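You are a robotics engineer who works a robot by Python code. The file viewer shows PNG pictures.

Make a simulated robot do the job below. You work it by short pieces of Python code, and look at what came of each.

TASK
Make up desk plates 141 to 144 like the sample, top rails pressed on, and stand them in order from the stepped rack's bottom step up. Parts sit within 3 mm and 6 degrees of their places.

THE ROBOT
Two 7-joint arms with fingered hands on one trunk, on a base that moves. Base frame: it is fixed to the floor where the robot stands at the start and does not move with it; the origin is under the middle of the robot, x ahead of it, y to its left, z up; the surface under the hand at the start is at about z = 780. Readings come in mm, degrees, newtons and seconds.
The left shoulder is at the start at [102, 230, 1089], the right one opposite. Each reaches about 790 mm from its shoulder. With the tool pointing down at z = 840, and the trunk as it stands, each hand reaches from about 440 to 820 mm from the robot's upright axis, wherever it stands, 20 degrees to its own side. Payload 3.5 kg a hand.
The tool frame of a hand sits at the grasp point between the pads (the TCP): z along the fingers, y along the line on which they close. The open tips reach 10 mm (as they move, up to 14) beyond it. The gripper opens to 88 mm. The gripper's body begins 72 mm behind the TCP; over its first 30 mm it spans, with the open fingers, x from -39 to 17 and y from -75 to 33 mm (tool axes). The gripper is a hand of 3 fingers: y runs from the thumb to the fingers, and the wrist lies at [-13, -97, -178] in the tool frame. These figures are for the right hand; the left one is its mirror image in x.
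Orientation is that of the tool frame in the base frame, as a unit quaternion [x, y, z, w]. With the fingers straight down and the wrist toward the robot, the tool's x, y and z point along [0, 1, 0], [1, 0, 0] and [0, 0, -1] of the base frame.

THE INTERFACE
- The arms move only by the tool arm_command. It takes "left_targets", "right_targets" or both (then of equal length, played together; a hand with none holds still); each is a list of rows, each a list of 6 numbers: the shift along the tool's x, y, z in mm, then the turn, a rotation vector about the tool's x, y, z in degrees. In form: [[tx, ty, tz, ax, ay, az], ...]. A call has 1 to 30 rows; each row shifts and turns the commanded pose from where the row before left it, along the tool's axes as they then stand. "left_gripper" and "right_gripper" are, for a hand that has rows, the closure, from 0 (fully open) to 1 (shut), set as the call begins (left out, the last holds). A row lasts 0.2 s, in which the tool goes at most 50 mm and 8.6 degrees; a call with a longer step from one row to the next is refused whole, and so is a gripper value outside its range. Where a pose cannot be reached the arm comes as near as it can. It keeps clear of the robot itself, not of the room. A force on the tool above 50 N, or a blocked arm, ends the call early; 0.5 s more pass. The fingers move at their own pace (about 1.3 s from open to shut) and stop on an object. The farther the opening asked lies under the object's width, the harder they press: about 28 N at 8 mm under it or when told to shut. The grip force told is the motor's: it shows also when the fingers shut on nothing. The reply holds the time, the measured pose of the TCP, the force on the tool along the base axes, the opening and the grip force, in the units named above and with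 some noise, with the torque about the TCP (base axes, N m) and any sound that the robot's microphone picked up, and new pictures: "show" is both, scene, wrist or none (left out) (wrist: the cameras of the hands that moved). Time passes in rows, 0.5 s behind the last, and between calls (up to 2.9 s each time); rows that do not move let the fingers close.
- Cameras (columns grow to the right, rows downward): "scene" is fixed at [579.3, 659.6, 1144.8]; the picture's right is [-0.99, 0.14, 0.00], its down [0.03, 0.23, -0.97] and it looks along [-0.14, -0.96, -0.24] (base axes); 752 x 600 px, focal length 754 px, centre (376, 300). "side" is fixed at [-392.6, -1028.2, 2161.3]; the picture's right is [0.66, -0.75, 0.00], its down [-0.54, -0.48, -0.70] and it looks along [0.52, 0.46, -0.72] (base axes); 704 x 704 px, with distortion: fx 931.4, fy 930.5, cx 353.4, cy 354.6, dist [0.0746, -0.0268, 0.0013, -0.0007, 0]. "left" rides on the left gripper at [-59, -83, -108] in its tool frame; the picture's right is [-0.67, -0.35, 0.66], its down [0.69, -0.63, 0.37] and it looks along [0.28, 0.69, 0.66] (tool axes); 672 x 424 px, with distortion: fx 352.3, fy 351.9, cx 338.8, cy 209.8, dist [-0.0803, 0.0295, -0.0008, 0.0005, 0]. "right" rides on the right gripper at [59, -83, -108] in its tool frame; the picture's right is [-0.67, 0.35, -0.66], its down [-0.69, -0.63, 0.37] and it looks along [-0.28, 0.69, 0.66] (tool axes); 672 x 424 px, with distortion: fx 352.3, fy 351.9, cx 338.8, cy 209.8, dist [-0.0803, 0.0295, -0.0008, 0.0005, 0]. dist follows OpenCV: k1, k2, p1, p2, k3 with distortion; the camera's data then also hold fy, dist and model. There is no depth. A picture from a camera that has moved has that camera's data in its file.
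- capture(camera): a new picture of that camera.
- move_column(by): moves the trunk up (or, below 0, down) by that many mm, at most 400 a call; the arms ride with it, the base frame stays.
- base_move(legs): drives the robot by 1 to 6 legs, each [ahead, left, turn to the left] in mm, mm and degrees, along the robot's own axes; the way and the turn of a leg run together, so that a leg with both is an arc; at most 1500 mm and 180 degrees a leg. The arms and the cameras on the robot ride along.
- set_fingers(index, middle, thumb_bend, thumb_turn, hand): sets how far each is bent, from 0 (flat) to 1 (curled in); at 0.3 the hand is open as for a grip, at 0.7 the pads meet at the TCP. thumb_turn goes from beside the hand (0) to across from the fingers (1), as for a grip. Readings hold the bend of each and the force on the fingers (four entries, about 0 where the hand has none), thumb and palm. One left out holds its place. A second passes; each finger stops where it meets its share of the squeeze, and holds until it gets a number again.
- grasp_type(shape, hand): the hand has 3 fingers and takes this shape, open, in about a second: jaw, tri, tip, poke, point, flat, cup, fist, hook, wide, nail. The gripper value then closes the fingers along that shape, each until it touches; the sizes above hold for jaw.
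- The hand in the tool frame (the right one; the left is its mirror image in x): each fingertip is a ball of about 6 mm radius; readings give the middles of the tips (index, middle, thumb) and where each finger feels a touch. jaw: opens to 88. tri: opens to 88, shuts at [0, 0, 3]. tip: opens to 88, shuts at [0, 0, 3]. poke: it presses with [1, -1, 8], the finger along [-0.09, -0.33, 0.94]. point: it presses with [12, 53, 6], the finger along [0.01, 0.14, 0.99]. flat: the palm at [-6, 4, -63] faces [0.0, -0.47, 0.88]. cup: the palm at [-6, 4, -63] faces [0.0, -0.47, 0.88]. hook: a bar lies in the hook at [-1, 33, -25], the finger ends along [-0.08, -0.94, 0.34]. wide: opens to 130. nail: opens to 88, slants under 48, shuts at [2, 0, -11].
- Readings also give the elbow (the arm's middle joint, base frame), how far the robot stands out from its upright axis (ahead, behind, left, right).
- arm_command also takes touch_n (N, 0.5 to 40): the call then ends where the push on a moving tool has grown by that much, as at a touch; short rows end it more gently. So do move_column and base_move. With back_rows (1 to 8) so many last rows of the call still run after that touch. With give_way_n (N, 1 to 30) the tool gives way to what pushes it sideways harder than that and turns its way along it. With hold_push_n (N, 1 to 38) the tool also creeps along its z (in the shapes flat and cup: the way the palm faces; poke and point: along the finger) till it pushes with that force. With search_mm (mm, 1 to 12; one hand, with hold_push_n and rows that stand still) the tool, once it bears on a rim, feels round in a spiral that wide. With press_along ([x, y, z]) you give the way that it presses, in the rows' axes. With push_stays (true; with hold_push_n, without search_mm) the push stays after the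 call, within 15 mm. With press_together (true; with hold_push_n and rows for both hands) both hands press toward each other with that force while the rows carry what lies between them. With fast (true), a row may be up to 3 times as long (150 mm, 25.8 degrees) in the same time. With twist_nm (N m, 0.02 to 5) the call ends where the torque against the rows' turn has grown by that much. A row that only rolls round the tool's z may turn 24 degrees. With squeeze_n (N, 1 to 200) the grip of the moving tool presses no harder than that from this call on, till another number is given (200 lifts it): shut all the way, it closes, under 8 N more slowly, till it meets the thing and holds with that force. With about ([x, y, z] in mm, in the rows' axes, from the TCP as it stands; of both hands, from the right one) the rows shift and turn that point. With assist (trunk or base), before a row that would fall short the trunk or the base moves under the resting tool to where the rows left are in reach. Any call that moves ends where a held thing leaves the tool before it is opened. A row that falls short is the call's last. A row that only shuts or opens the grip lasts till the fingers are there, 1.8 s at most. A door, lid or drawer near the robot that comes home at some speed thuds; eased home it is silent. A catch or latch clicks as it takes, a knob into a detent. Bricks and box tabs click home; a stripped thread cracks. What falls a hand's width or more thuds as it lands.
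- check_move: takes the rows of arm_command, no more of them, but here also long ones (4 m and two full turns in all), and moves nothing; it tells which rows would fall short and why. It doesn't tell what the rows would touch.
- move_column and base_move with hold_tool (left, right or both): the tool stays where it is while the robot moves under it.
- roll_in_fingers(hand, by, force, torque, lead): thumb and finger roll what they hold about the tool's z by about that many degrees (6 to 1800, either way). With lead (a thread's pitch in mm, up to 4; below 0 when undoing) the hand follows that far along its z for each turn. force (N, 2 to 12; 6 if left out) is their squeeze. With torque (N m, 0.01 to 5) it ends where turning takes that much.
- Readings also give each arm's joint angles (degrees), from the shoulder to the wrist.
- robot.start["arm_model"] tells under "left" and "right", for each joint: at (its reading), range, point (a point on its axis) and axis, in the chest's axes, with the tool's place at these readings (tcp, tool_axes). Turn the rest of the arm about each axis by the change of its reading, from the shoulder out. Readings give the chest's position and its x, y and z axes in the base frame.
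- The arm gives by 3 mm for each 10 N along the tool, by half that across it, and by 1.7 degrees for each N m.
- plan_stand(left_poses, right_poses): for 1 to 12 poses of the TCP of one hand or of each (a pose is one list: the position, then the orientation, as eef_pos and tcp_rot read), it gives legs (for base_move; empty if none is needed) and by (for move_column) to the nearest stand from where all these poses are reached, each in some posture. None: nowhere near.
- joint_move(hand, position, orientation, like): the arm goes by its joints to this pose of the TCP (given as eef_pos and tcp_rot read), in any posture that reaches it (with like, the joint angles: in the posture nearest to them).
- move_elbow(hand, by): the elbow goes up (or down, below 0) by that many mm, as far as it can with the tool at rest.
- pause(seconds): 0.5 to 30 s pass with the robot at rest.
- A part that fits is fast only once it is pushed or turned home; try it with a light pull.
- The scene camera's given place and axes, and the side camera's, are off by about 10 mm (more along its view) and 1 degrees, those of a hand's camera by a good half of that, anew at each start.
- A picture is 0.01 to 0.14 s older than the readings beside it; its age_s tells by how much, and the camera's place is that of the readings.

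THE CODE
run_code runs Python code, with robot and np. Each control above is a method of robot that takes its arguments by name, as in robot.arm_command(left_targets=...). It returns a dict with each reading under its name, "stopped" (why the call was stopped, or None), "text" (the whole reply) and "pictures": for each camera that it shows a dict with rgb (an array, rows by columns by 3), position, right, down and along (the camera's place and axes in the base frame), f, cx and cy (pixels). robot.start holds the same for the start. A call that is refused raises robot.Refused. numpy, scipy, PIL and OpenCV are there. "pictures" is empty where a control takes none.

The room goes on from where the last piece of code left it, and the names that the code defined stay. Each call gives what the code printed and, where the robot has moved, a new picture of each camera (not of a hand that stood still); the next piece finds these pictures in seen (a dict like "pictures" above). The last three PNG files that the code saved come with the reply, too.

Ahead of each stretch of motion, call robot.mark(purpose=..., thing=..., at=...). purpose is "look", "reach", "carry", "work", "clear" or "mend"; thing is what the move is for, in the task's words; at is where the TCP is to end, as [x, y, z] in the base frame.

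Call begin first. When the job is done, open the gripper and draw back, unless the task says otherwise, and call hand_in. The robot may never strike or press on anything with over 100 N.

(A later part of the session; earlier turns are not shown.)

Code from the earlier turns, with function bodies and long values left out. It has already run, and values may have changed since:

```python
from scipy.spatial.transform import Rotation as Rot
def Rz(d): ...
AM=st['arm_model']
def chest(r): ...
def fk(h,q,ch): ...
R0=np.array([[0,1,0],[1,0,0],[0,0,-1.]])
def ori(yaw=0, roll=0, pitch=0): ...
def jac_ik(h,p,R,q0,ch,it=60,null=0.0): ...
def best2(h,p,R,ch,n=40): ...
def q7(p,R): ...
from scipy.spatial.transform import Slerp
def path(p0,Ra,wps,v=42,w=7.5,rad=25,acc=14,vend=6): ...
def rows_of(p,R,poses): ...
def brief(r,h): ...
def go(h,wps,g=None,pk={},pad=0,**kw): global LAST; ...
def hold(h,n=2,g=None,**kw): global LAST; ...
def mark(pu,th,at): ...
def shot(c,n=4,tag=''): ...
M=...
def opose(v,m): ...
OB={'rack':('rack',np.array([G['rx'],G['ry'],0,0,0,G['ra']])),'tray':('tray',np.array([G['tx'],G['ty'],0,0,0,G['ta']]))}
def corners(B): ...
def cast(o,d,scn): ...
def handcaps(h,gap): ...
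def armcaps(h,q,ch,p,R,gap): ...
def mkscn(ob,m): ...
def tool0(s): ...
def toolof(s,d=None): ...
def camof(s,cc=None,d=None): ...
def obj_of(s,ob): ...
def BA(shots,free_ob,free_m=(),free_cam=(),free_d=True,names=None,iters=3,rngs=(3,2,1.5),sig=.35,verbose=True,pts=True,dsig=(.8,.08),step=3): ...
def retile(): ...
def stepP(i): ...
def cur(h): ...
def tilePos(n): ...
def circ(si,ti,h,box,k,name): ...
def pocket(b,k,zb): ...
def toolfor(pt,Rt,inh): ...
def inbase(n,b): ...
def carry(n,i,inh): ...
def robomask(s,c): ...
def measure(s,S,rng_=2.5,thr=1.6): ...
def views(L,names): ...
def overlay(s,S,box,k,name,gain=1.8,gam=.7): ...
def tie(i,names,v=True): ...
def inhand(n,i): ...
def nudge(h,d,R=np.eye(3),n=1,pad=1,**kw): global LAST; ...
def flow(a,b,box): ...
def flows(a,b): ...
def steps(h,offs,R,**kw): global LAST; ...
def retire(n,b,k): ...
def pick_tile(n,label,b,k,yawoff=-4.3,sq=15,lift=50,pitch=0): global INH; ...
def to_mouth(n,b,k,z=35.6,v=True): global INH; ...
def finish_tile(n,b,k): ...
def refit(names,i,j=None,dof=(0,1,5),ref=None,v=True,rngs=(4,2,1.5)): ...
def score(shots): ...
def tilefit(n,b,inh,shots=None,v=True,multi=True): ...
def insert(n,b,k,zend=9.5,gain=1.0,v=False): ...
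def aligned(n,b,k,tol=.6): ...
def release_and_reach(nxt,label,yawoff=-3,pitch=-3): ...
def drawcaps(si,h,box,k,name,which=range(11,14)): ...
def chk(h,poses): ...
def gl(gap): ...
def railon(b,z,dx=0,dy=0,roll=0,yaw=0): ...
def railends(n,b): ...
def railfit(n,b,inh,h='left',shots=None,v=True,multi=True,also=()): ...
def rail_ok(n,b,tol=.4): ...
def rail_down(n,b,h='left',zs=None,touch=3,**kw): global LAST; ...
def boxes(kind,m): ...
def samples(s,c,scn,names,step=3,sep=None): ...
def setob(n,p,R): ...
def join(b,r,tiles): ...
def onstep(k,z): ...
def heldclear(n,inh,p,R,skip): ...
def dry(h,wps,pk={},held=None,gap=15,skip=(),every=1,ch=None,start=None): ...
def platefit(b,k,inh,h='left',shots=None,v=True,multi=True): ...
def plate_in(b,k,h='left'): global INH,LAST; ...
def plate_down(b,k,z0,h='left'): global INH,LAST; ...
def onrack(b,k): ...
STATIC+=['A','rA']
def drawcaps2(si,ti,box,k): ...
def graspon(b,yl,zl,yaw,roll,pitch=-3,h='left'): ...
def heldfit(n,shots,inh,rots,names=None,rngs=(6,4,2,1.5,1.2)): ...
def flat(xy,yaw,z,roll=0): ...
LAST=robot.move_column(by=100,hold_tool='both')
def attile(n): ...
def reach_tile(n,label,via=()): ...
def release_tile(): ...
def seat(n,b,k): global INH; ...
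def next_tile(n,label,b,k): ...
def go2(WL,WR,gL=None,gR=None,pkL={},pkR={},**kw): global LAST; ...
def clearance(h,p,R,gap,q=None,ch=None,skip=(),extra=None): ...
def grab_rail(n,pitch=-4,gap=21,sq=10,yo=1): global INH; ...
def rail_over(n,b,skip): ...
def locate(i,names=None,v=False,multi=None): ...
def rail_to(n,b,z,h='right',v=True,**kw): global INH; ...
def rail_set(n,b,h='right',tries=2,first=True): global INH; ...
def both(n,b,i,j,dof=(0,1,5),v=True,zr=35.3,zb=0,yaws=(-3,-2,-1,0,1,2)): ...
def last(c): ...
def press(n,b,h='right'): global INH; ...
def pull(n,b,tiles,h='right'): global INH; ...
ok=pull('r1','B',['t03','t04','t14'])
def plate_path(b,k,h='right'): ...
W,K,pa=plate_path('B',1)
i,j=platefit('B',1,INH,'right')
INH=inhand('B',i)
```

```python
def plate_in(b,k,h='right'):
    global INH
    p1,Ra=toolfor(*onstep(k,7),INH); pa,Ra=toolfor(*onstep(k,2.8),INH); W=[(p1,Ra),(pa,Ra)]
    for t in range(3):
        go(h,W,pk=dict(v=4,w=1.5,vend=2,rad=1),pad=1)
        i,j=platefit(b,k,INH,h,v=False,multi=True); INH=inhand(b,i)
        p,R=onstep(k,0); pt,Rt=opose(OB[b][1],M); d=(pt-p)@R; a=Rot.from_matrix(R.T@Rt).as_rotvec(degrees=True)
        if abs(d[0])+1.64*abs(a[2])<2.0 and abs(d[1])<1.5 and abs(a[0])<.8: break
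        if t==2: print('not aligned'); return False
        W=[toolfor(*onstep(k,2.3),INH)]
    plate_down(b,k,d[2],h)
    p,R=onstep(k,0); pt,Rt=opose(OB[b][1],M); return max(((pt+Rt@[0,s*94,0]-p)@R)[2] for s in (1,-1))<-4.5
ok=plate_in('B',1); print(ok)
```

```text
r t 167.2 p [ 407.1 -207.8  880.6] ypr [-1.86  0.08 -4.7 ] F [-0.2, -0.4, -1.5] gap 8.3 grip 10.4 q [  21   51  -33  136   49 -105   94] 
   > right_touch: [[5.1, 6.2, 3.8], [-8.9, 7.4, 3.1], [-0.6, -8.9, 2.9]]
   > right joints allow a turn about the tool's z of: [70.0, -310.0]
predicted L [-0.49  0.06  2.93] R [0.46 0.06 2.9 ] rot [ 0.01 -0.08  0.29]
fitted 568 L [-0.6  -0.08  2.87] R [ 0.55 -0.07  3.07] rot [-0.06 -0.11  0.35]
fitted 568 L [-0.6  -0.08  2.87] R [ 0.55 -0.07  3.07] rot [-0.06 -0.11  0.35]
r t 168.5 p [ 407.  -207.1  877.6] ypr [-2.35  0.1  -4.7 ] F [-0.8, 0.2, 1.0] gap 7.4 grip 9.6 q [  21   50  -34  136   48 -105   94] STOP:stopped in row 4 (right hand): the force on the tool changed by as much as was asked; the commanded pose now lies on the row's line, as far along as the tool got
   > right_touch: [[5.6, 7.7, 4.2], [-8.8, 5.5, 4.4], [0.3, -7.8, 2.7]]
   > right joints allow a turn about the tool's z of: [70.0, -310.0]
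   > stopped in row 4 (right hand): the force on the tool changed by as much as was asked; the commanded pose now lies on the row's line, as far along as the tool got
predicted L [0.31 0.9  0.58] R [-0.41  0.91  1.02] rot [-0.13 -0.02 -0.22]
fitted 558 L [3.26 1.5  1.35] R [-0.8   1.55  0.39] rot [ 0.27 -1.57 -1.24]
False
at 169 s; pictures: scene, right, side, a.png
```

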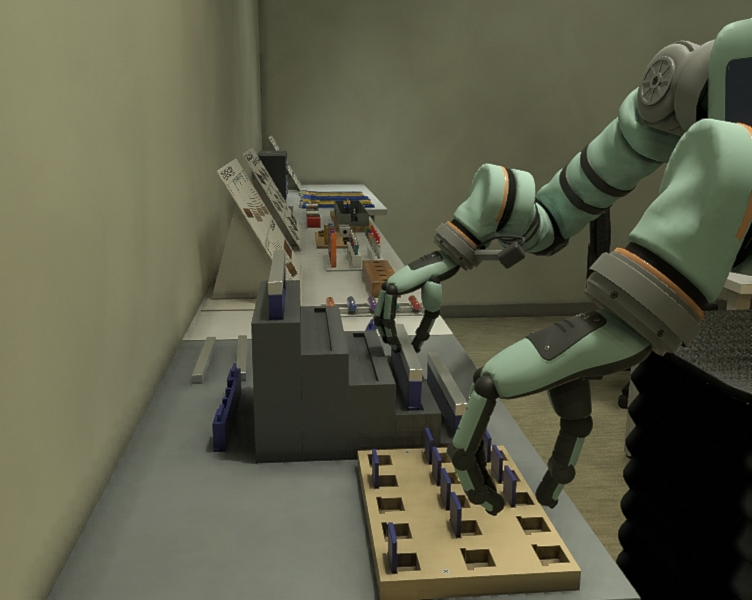

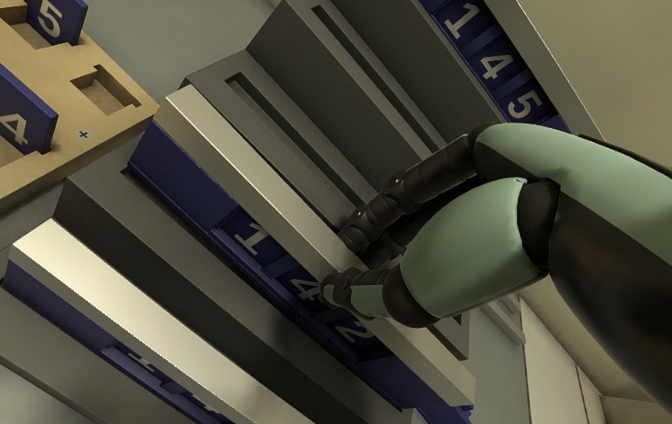

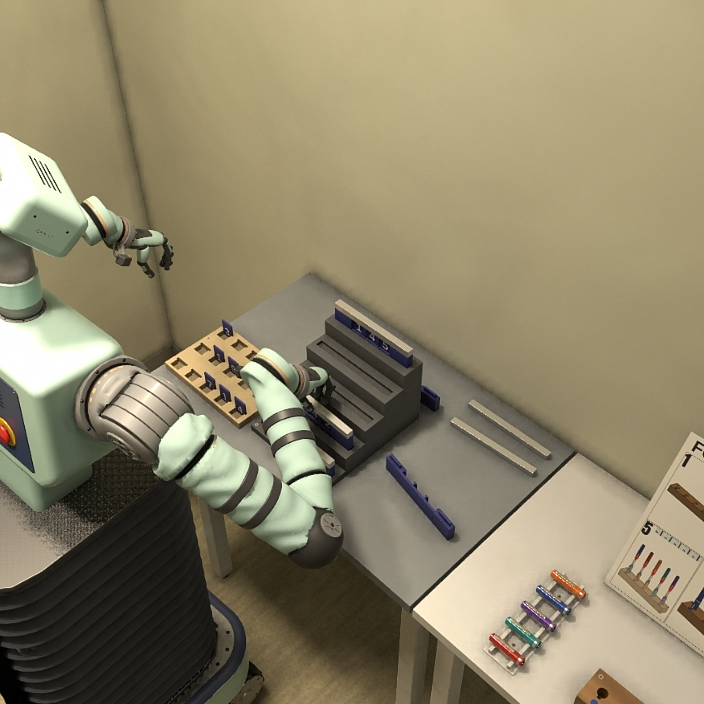

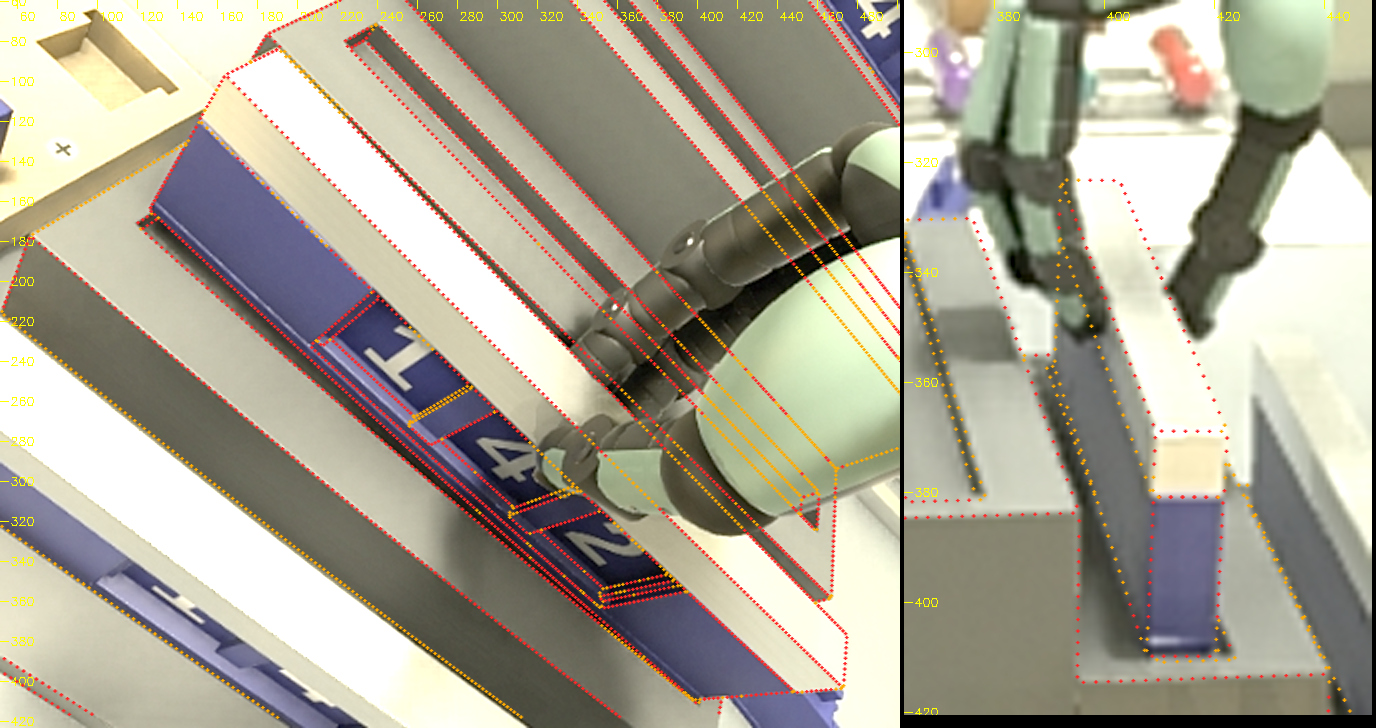

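```python
def plate_down(b,k,z0,h='right'):
    global INH,LAST
    p,R=cur(h); rows=rows_of(p,R,[toolfor(*onstep(k,min(z,z0)),INH) for z in (2.0,.8,-.4,-1.6,-2.8,-4,-5,-6,-7,-7.8,-8.6)])
    LAST=robot.arm_command(**{h+'_targets':rows},touch_n=2.5); brief(LAST,h)
    i,j=platefit(b,k,INH,h,multi=True); INH=inhand(b,i)
def plate_in(b,k,h='right',again=False):
    global INH
    p,R=cur(h)
    W=[(p+[0,0,2.2],R),toolfor(*onstep(k,3.0),INH)] if again else [toolfor(*onstep(k,7),INH),toolfor(*onstep(k,2.8),INH)]
    for t in range(3):
        go(h,W,pk=dict(v=4,w=1.5,vend=2,rad=.5))
        i,j=platefit(b,k,INH,h,v=False,multi=True); INH=inhand(b,i)
        p,R=onstep(k,0); pt,Rt=opose(OB[b][1],M); d=(pt-p)@R; a=Rot.from_matrix(R.T@Rt).as_rotvec(degrees=True)
        if abs(d[0])+1.64*abs(a[2])<2.0 and abs(d[1])<1.5 and abs(a[0])<.8: break
        if t==2: print('not aligned'); return False
        W=[toolfor(*onstep(k,2.6),INH)]
    plate_down(b,k,d[2],h)
    p,R=onstep(k,0); pt,Rt=opose(OB[b][1],M); return max(((pt+Rt@[0,s*94,0]-p)@R)[2] for s in (1,-1))<-4.5
mark('mend','desk plate 142',toolfor(*onstep(1,-6),INH)[0])
ok=plate_in('B',1,again=True); print(ok)
```

```text
r t 169.4 p [ 407.3 -209.   879.8] ypr [-1.47 -0.28 -3.08] F [-0.6, -0.1, -0.8] gap 7.5 grip 10.3 q [  22   51  -33  135   52 -106   93] 
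   > right_touch: [[4.7, 7.0, 3.5], [-9.4, 5.7, 2.5], [0.3, -7.3, 2.6]]
   > right joints allow a turn about the tool's z of: [70.0, -310.0]
predicted L [ 0.64 -0.8   2.72] R [ 0.24 -0.8   2.93] rot [-0.06 -0.12 -0.12]
fitted 567 L [ 0.15 -1.25  1.56] R [-0.12 -1.24  3.55] rot [-0.61  0.36 -0.09]
fitted 568 L [ 0.15 -1.25  1.56] R [-0.12 -1.24  3.55] rot [-0.61  0.36 -0.08]
r t 171.5 p [ 406.9 -207.4  874.7] ypr [-1.36  0.61 -3.15] F [-0.8, 0.1, -0.3] gap 7.5 grip 9.9 q [  21   51  -33  135   50 -104   92] STOP:stopped in row 8 (right hand): the force on the tool changed by as much as was asked; the commanded pose now lies on the row's line, as far along as the tool got
   > right_touch: [[4.8, 7.1, 3.6], [-8.9, 5.5, 3.0], [-0.7, -8.2, 3.0]]
   > right joints allow a turn about the tool's z of: [70.0, -310.0]
   > stopped in row 8 (right hand): the force on the tool changed by as much as was asked; the commanded pose now lies on the row's line, as far along as the tool got
predicted L [-0.58  1.19 -2.19] R [-0.88  1.19 -2.93] rot [ 0.23  0.44 -0.09]
fitted 475 L [-0.46  2.84  1.3 ] R [-1.04  3.   -6.39] rot [ 2.35  0.61 -0.16]
fitted 475 L [-0.46  2.84  1.3 ] R [-1.04  3.   -6.39] rot [ 2.35  0.61 -0.16]
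False
at 171 s; pictures: scene, right, side, a.png
```

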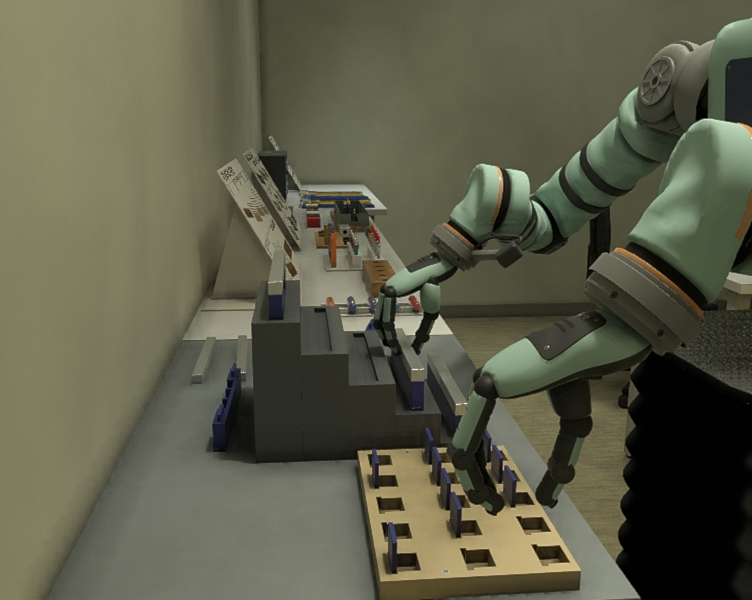

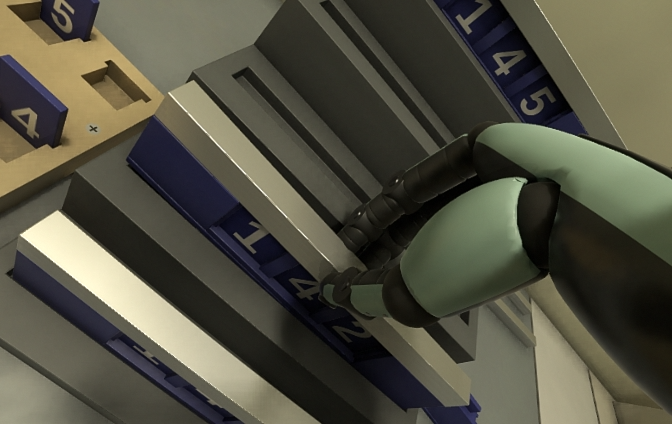

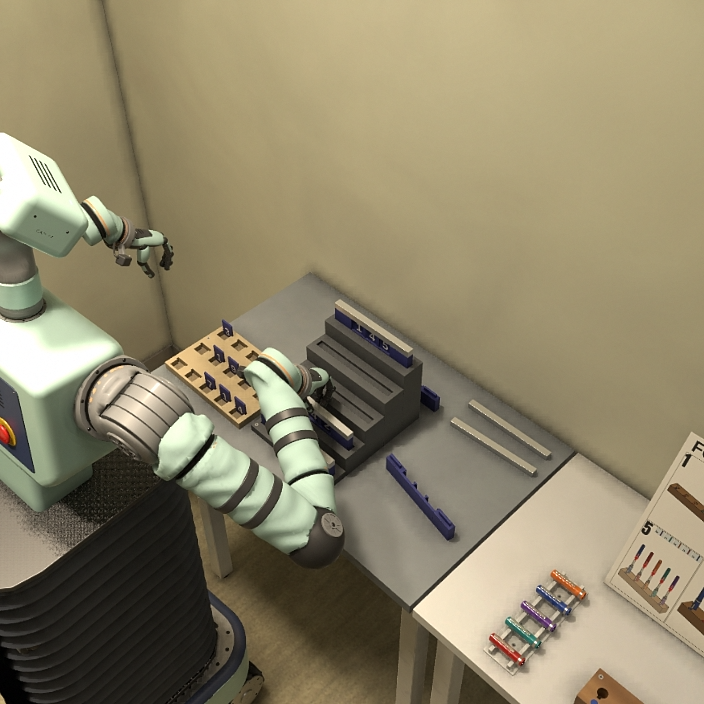

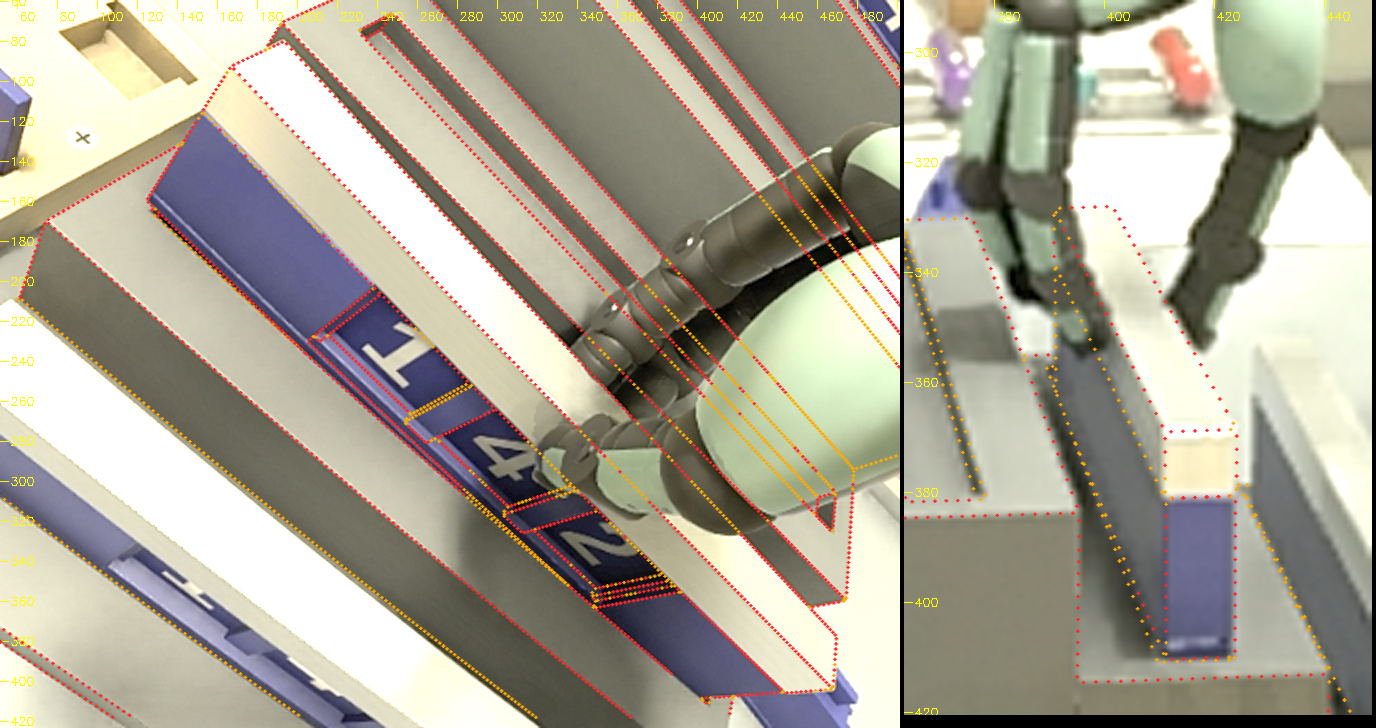

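```python
import inspect
print(cur('right'))
print(STATIC)
print({k:np.round(v[1],1).tolist() for k,v in OB.items()})
```

```text
(array([ 406.7 , -207.34,  874.21]), array([[ 0.02,  1.  ,  0.05],
       [ 1.  , -0.03,  0.01],
       [ 0.01,  0.05, -1.  ]]))
['rack', 'tray', 'C', 'D', 'r2', 'r3', 't00', 't01', 't02', 't10', 't11', 't12', 't13', 't21', 't24', 'A', 'rA']
{'rack': [332.5, -205.2, 0.0, 0.0, 0.0, -3.1], 'tray': [408.5, 28.4, 0.0, 0.0, 0.0, -3.2], 'A': [358.3, -206.8, 9.3, 0.2, -0.5, -3.1], 'B': [407.1, -206.3, 47.8, 2.3, 0.6, -3.3], 'C': [621.9, -243.3, 0.0, 0.0, 0.0, 176.0], 'D': [423.2, -447.5, 0.0, 0.0, 0.0, 165.2], 'r2': [609.9, -473.5, 0.0, 0.0, 0.0, 0.3], 'r3': [665.0, -471.4, 0.0, 0.0, 0.0, -2.7], 't00': [350.1, -61.5, 44.9, 0.0, 0.0, -3.2], 't01': [352.6, -15.3, 44.9, 0.0, 0.0, -3.2], 't02': [355.1, 30.9, 44.9, 0.0, 0.0, -3.2], 't10': [410.4, -64.8, 44.9, 0.0, 0.0, -3.2], 't11': [412.8, -18.5, 44.9, 0.0, 0.0, -3.2], 't12': [415.2, 27.7, 44.9, 0.0, 0.0, -3.2], 't13': [417.7, 73.8, 44.9, 0.0, 0.0, -3.2], 't21': [472.9, -21.8, 44.9, 0.0, 0.0, -3.2], 't24': [480.5, 116.8, 44.9, 0.0, 0.0, -3.2], 'S': [558.0, -217.8, 150.1, 0.0, 0.0, -3.1], 'rS': [558.0, -217.8, 150.1, 0.0, 0.0, -3.1], 'rA': [358.3, -206.8, 9.3, 0.2, -0.5, -3.1], 'rB': [407.1, -206.3, 47.8, 2.3, 0.6, -3.3]}
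at 171 s; pictures: none, as the robot has not moved
```

```python
i,j=platefit('B',1,INH,'right')
```

```text
predicted L [-0.45  2.84  1.29] R [-1.03  3.   -6.42] rot [ 2.35  0.6  -0.16]
fitted 474 L [-0.45  2.84  1.29] R [-1.05  3.   -6.38] rot [ 2.34  0.6  -0.17]
fitted 474 L [-0.45  2.84  1.29] R [-1.04  3.   -6.4 ] rot [ 2.34  0.6  -0.17]
at 171 s; pictures: a.png
```

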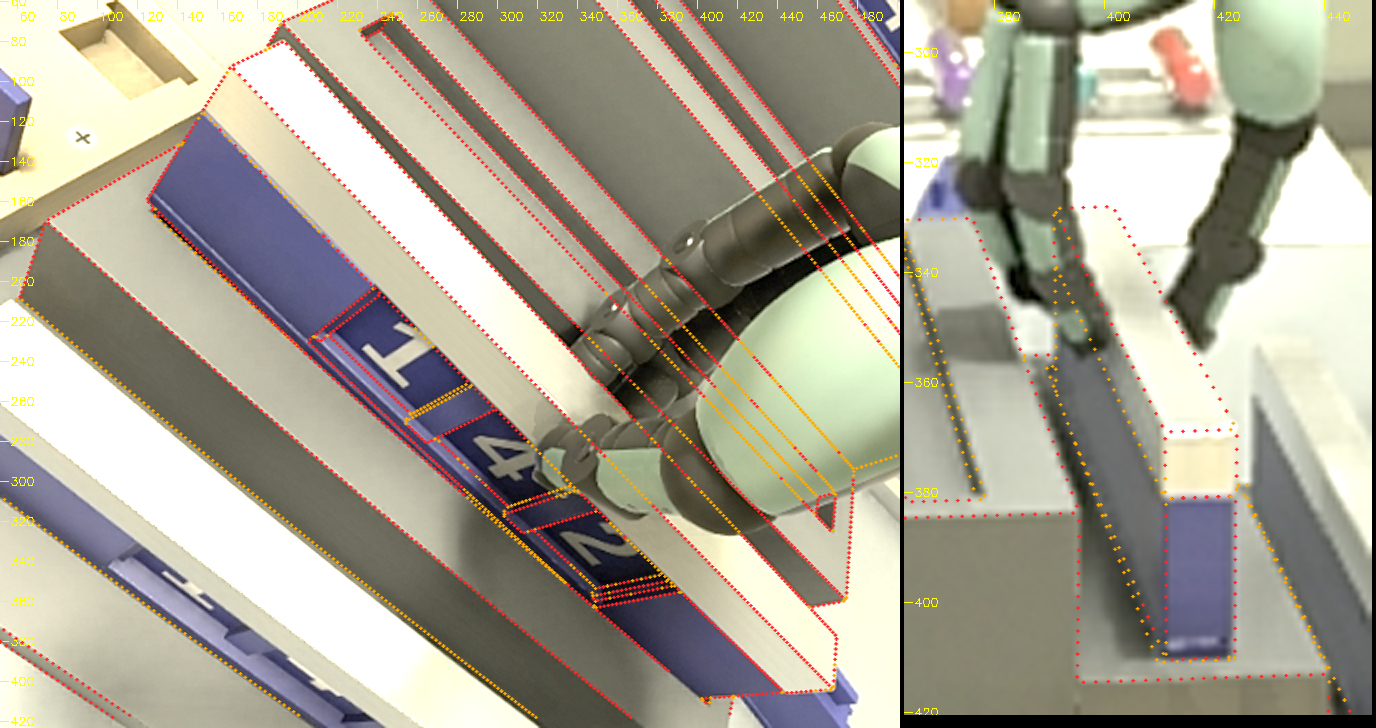

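```python
INH=inhand('B',i)
Rr=Rz(OB['rack'][1][5])
mark('mend','desk plate 142',cur('right')[0]+Rr@[0.4,-2.6,-3.5])
steps('right',[[0.1,-0.5,0.6],[0.3,-1.5,0.9],[0.4,-2.6,0.9],[0.4,-2.6,0.9]],Rr,touch_n=4)
i,j=platefit('B',1,INH,'right'); INH=inhand('B',i)
```

```text
r t 172.4 p [ 407.3 -211.2  874.7] ypr [-1.36  0.61 -3.15] F [-0.4, 1.3, -0.6] gap 7.5 grip 10.1 q [  21   51  -33  135   51 -103   92] 
   > right_touch: [[4.7, 5.3, 2.4], [-10.1, 5.9, 3.0], [0.4, -8.0, 3.3]]
   > right joints allow a turn about the tool's z of: [70.0, -310.0]
predicted L [ 1.03 -0.18  1.8 ] R [ 0.45 -0.02 -5.88] rot [ 2.34  0.58 -0.17]
fitted 522 L [ 0.21 -0.58  1.9 ] R [ 0.05 -0.42 -5.67] rot [ 2.31  0.92 -0.03]
fitted 522 L [ 0.21 -0.58  1.9 ] R [ 0.06 -0.43 -5.67] rot [ 2.31  0.92 -0.03]
at 172 s; pictures: scene, right, side, a.png
```

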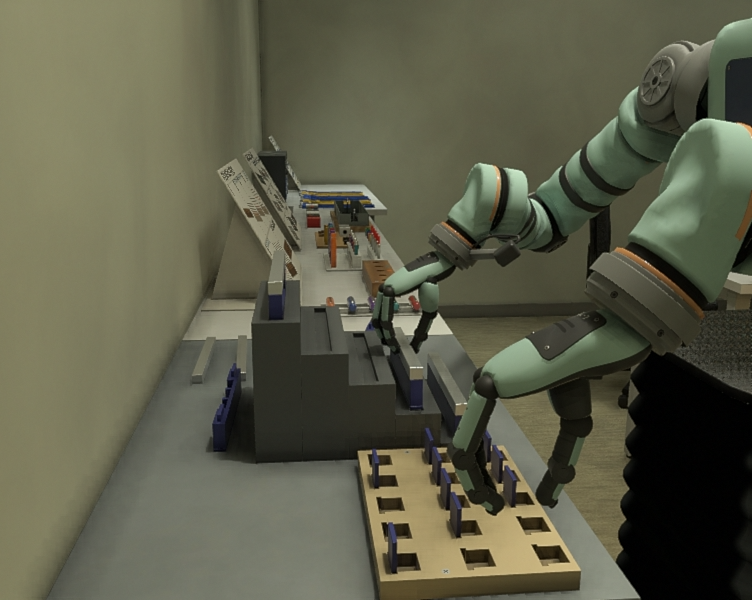

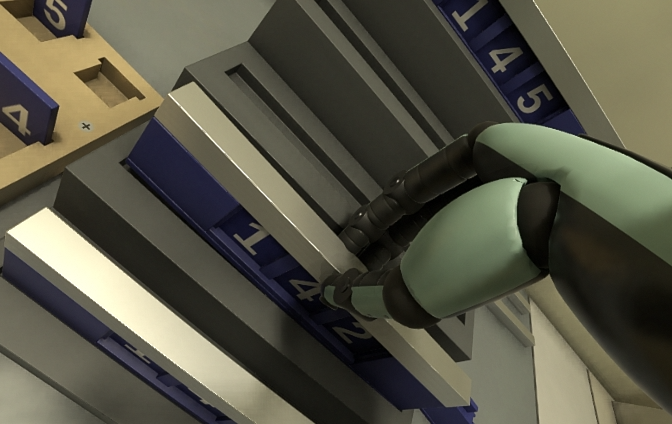

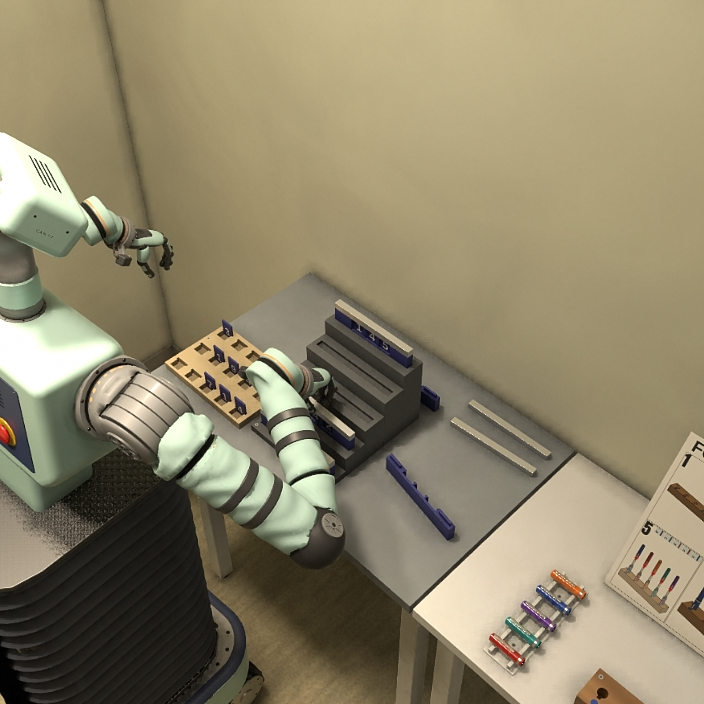

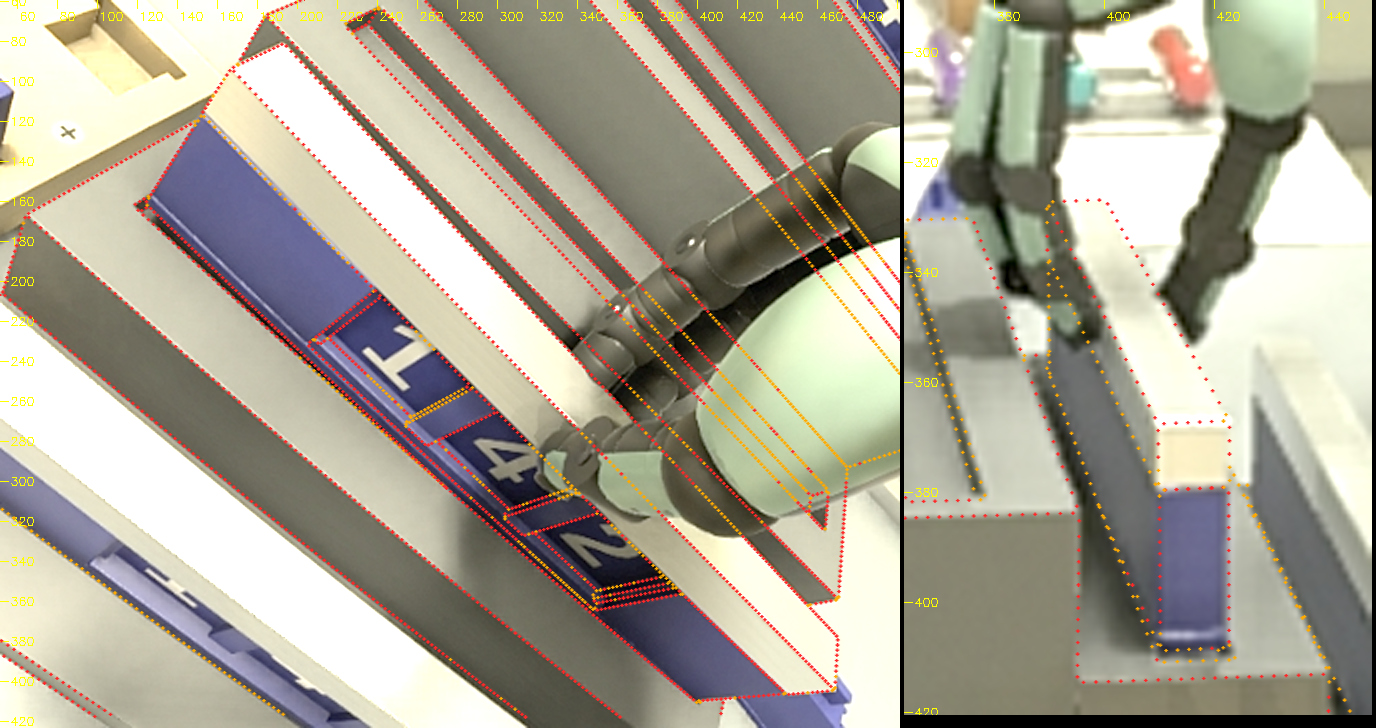

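```python
pt,Rt=opose(OB['B'][1],M)
p0,R0_=onstep(1,0)
W=[]
for s in (0.2,0.4,0.6,0.8,1.0):
    pz=onstep(1,-5.6)[0]+R0_@[0,-0.1,0]
    Rs=Slerp([0,1],Rot.from_matrix([Rt,R0_]))(s).as_matrix()
    W.append(toolfor(pt+(pz-pt)*s,Rs,INH))
for z in (-6.4,-7.2,-8): W.append(toolfor(onstep(1,z)[0]+R0_@[0,-0.1,0],R0_,INH))
mark('carry','desk plate 142',W[-2][0])
p,R=cur('right'); LAST=robot.arm_command(right_targets=rows_of(p,R,W),touch_n=2.5); brief(LAST,'right')
i,j=platefit('B',1,INH,'right'); INH=inhand('B',i)
```

```text
r t 174.9 p [ 407.7 -207.8  871.9] ypr [-1.12 -1.82 -4.15] F [0.5, 0.4, -1.0] gap 7.7 grip 10.1 q [  22   50  -35  135   48 -106   92] STOP:stopped in row 8 (right hand): the force on the tool changed by as much as was asked; the commanded pose now lies on the row's line, as far along as the tool got
   > right_touch: [[5.8, 5.3, 3.1], [-8.8, 5.9, 2.7], [-0.5, -8.4, 3.3]]
   > right joints allow a turn about the tool's z of: [70.0, -310.0]
   > stopped in row 8 (right hand): the force on the tool changed by as much as was asked; the commanded pose now lies on the row's line, as far along as the tool got
predicted L [-0.67  0.16 -6.22] R [-0.12  0.16 -5.95] rot [-0.08 -0.12  0.17]
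fitted 418 L [-0.68  0.09 -5.78] R [ 0.09  0.09 -6.01] rot [ 0.07 -0.23  0.23]
fitted 420 L [-0.67  0.09 -5.78] R [ 0.09  0.09 -6.  ] rot [ 0.07 -0.24  0.23]
at 175 s; pictures: scene, right, side, a.png
```

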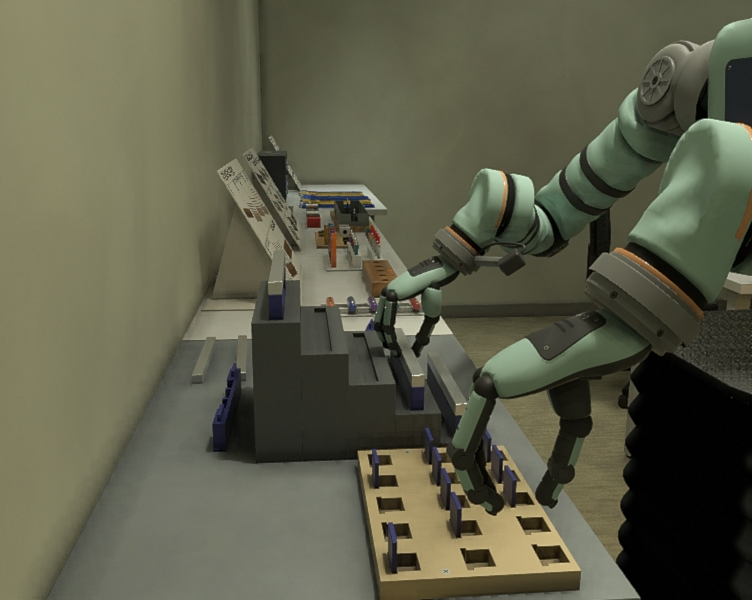

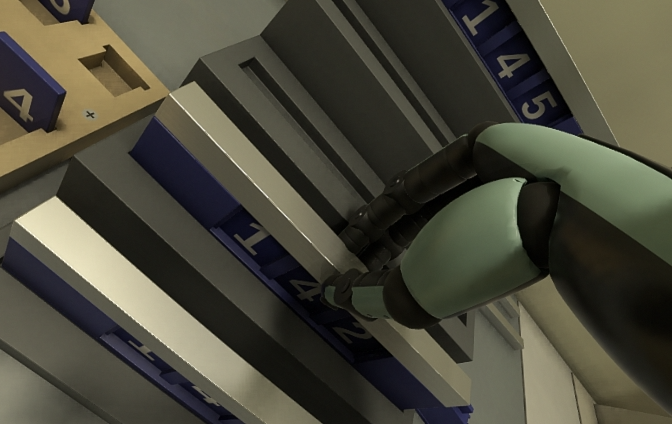

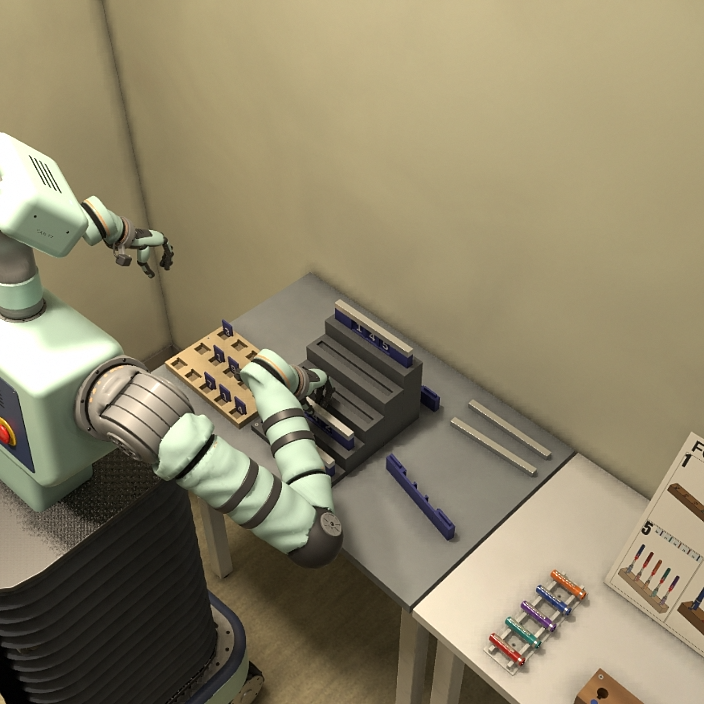

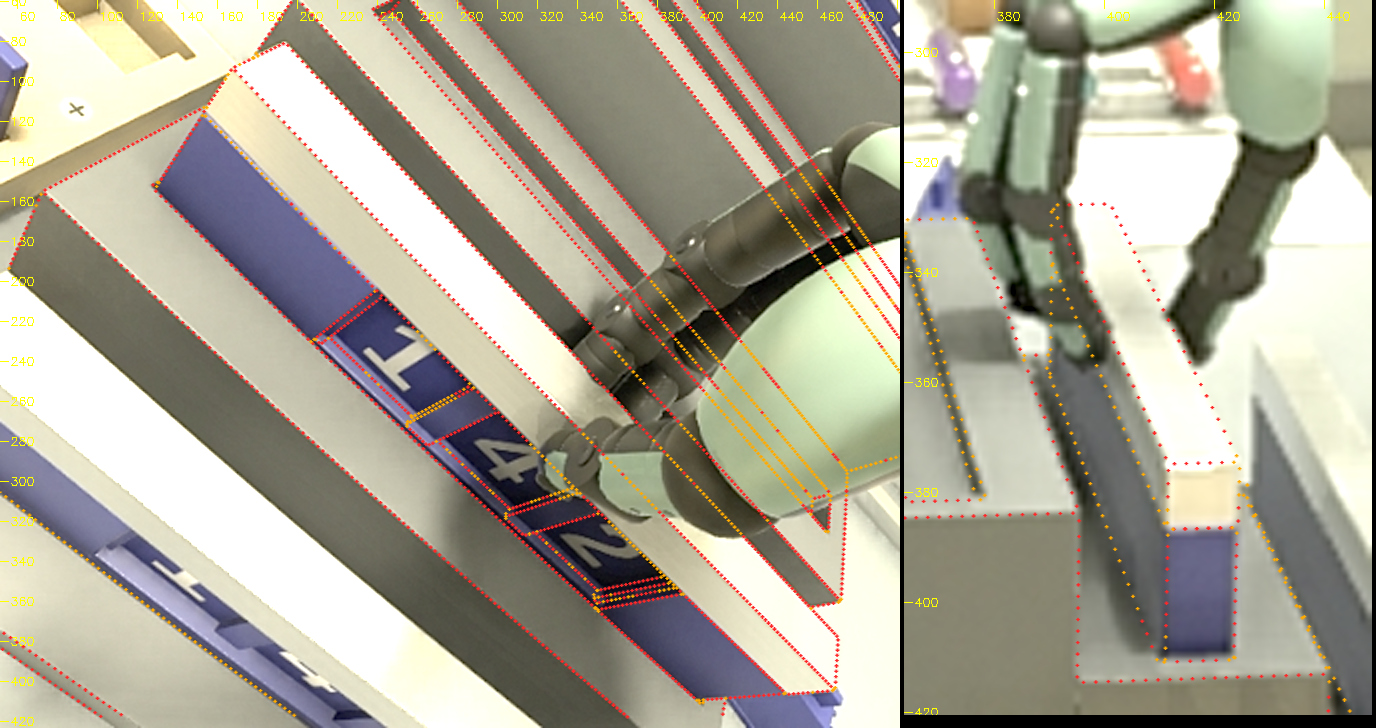

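```python
p,R=cur('right')
pg,Rg=graspon('D',0,27,0,0,-3,h='right'); print(pg)
W=[(p+[0,0,65],R),([405,-330,945],ori(70,0,-3)),([420,-440,900],ori(150,0,-3)),(pg+[0,0,40],Rg),(pg,Rg),(pg+[0,0,60],Rg),([440,-380,940],ori(120,0,-3)),([450,-210,955],ori(60,0,-3)),([530,0,900],ori(10,0,-3)),([552,30,808],ori(6,0,-3))]
print(robot.check_move(right_targets=rows_of(p,R,[(np.array(a,float),b) for a,b in W]))['text'])
```

```text
[ 422.97 -449.04  808.34]
right hand would fall short: row 3, 7 (row 3: joint 5 at its end (1 is at the shoulder); short by 27.0 mm and 19.0 degrees; another posture of the arm reaches the last pose; with assist the robot looks for a place from which the rows are in reach)
right fingertips at the last pose, as now bent (base frame): [[562.0, 35.0, 807.0], [564.0, 22.0, 806.0], [541.0, 28.0, 806.0]]
at 175 s; pictures: scene, side
```

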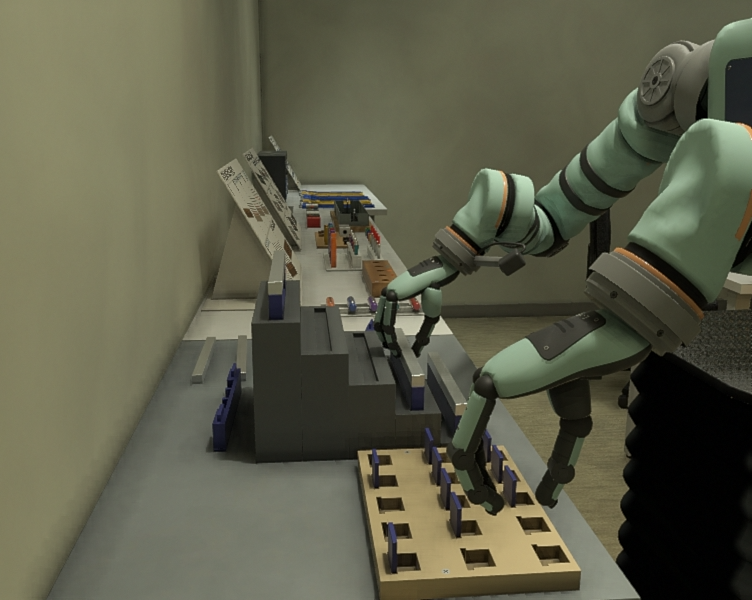

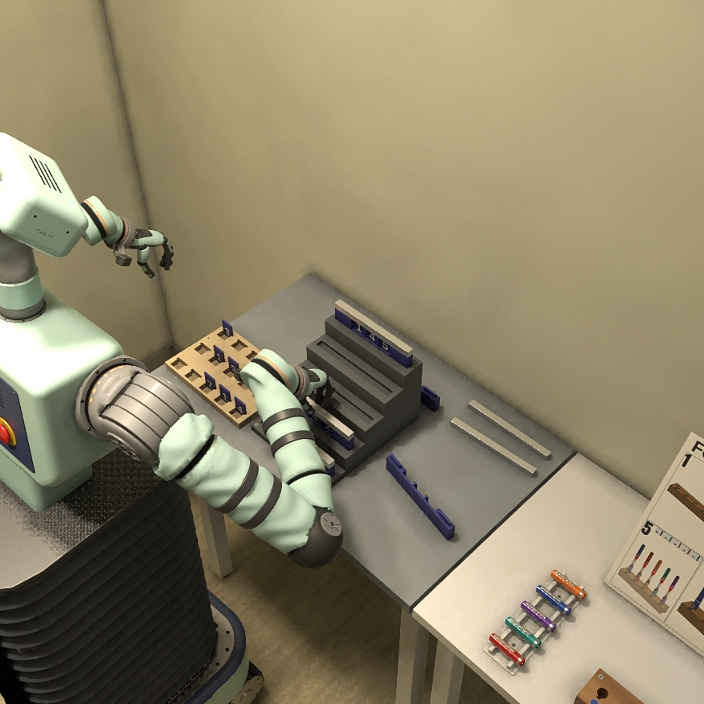

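```python
print(AM['right']['range'])
ch=chest(LAST)
def follow(h,W,start=None,q=None,null=1.0,pk=dict(v=42,w=7.5),v=True,ch=None):
    p,R=start or cur(h); q=np.array(LAST[h+'_joint angles'] if q is None else q); ch=ch or chest(LAST); rg=np.array(AM[h]['range'])
    P_=path(p,R,[(np.array(a,float),b) for a,b in W],**pk); worst=1e9; em=0
    for k,(a,b) in enumerate(P_):
        q,e=jac_ik(h,a,b,q,ch,it=20,null=null); m=np.minimum(q-rg[:,0],rg[:,1]-q); worst=min(worst,m.min()); em=max(em,e)
        if v and k%3==0: print(k,a.round(),np.round(Rot.from_matrix(b@R0.T).as_euler('ZXY',degrees=True)),q.round(),round(e,1),'elbow',fk(h,q,ch)[2][3].round())
    return worst,em,q
print(follow('right',W))
```

```text
[[-66.0, 170.0], [-23.0, 147.0], [-147.0, 147.0], [2.0, 144.0], [-164.0, 164.0], [-164.0, 164.0], [-172.0, 172.0]]
0 [ 407. -208.  884.] [-1. -2. -4.] [  21.   48.  -32.  136.   51. -109.   91.] 0.0 elbow [ 149. -445.  976.]
3 [ 406. -226.  937.] [10. -2. -4.] [  18.   43.  -12.  139.   67. -114.   71.] 0.0 elbow [ 135. -432.  958.]
6 [ 406. -265.  940.] [32. -1. -3.] [ 11.  53.  -0. 131.  84. -92.  34.] 0.0 elbow [ 103. -476.  995.]
9 [ 405. -303.  943.] [54. -1. -3.] [ 11.  60.   4. 119. 109. -88.  -0.] 0.0 elbow [  99. -499. 1028.]
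12 [ 406. -339.  941.] [77.  0. -3.] [  16.   64.   -0.  104.  132. -100.  -26.] 0.0 elbow [ 120. -505. 1050.]
15 [ 410. -370.  929.] [99.  0. -3.] [  26.   65.  -10.   89.  147. -119.  -42.] 0.0 elbow [ 156. -500. 1065.]
18 [ 415. -401.  916.] [121.   0.  -3.] [  40.   68.  -28.   75.  160. -133.  -60.] 0.0 elbow [ 194. -494. 1096.]
21 [ 419. -431.  903.] [144.   0.  -3.] [  55.   72.  -56.   67.  163. -135.  -86.] 12.4 elbow [ 222. -487. 1136.]
24 [ 423. -449.  841.] [164.   0.  -3.] [  57.   61.  -63.   55.  154. -141. -106.] 0.0 elbow [ 256. -453. 1105.]
27 [ 425. -441.  877.] [160.   0.  -3.] [  61.   66.  -66.   60.  162. -142.  -98.] 0.0 elbow [ 253. -463. 1130.]
30 [ 434. -406.  913.] [137.   0.  -3.] [  55.   70.  -52.   67.  163. -132.  -79.] 12.1 elbow [ 229. -482. 1131.]
33 [ 441. -365.  941.] [115.   0.  -3.] [  43.   65.  -25.   77.  158. -131.  -49.] 0.0 elbow [ 212. -482. 1091.]
36 [ 445. -302.  947.] [92.  0. -3.] [  35.   62.  -16.   93.  139. -108.  -33.] 0.0 elbow [ 190. -483. 1063.]
39 [ 448. -239.  952.] [70.  0. -3.] [ 32.  60. -17. 109. 116. -88.  -9.] 0.0 elbow [ 183. -481. 1052.]
42 [ 470. -158.  941.] [48.  0. -3.] [ 40.  53. -29. 117.  86. -80.  28.] 0.0 elbow [ 221. -449. 1038.]
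45 [505. -64. 917.] [25.  0. -3.] [ 50.  36. -43. 110.  62. -92.  66.] 0.0 elbow [ 278. -362. 1013.]
48 [539.  12. 863.] [ 8.  0. -3.] [ 56.  19. -53.  89.  46. -94.  87.] 0.0 elbow [ 301. -268. 1001.]
51 [552.  30. 808.] [ 6.  0. -3.] [ 57.  14. -58.  76.  38. -83.  88.] 0.0 elbow [ 300. -240.  997.]
(np.float64(1.0), np.float64(12.391589123678658), array([ 57.05,  13.64, -58.28,  75.55,  38.45, -83.14,  87.59]))
at 175 s; pictures: none, as the robot has not moved
```

```python
def Dpath(ro,pi,zt=862,ret=False):
    p,R=cur('right'); pg,Rg=graspon('D',0,27,0,ro,pi,h='right')
    W1=[(p+[0,0,60],R),([405,-330,925],ori(50,ro*.4,pi)),([418,-430,zt+10],ori(115,ro,pi)),(pg+[0,0,45],Rg),(pg,Rg)]
    W2=[(pg+[0,0,40],Rg),([420,-440,zt+10],ori(115,ro,pi)),([410,-370,925],ori(60,ro,pi)),([410,-200,935],ori(20,ro,pi)),([540,10,890],ori(6,ro,pi)),([552,30,808],ori(6,ro,pi))]
    return W1,W2
for ro in (-20,-10,0,10,20):
    for pi in (-20,-10,-3,8):
        W1,W2=Dpath(ro,pi); m,e,q=follow('right',W1+W2,v=False)
        print(ro,pi,round(m,1),round(e,1),chk('right',W1+W2)[:110])
```

```text
-20 -20 1.0 229.7 right hand would fall short: row 3, 4, 5, 6, 7 (row 3: joint 6 at its end (1 is at the shoulder); short by 3.0
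-20 -10 1.0 37.1 right hand would fall short: row 3, 4, 5, 6, 7, 8 (row 3: joint 5 at its end (1 is at the shoulder); short by 
-20 -3 1.0 12.4 right hand would fall short: row 3, 4, 7, 8 (row 3: joint 5 at its end (1 is at the shoulder); short by 5.0 mm
-20 8 5.4 0.0 every row is in reach
-10 -20 1.0 244.5 right hand would fall short: row 4, 5, 6, 7 (row 4: joint 6 at its end (1 is at the shoulder); short by 22.0 m
-10 -10 1.0 28.0 right hand would fall short: row 3, 4, 5, 6, 7, 8 (row 3: joint 5 at its end (1 is at the shoulder); short by 
-10 -3 2.2 0.0 every row is in reach
-10 8 5.4 0.0 every row is in reach
0 -20 1.0 258.8 right hand would fall short: row 4, 5, 6, 7, 9 (row 4: joint 6 at its end (1 is at the shoulder); short by 17.
0 -10 1.0 25.7 every row is in reach
0 -3 4.3 0.0 every row is in reach
0 8 5.3 0.0 every row is in reach
10 -20 1.0 270.7 right hand would fall short: row 4, 5, 6, 7, 9 (row 4: joint 6 at its end (1 is at the shoulder); short by 15.
10 -10 1.0 26.6 every row is in reach
10 -3 2.9 0.0 every row is in reach
10 8 5.2 0.0 every row is in reach
20 -20 1.0 285.1 right hand would fall short: row 4, 5, 6, 7, 9 (row 4: joint 6 at its end (1 is at the shoulder); short by 15.
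20 -10 1.0 268.4 right hand would fall short: row 5 (row 5: the arm is stretched; short by 9.0 mm and 0.0 degrees; another post
20 -3 1.0 5.3 right hand would fall short: row 4, 7 (row 4: joint 5 at its end (1 is at the shoulder); short by 3.0 mm and 9
20 8 5.2 0.0 every row is in reach
at 175 s; pictures: scene, side
```

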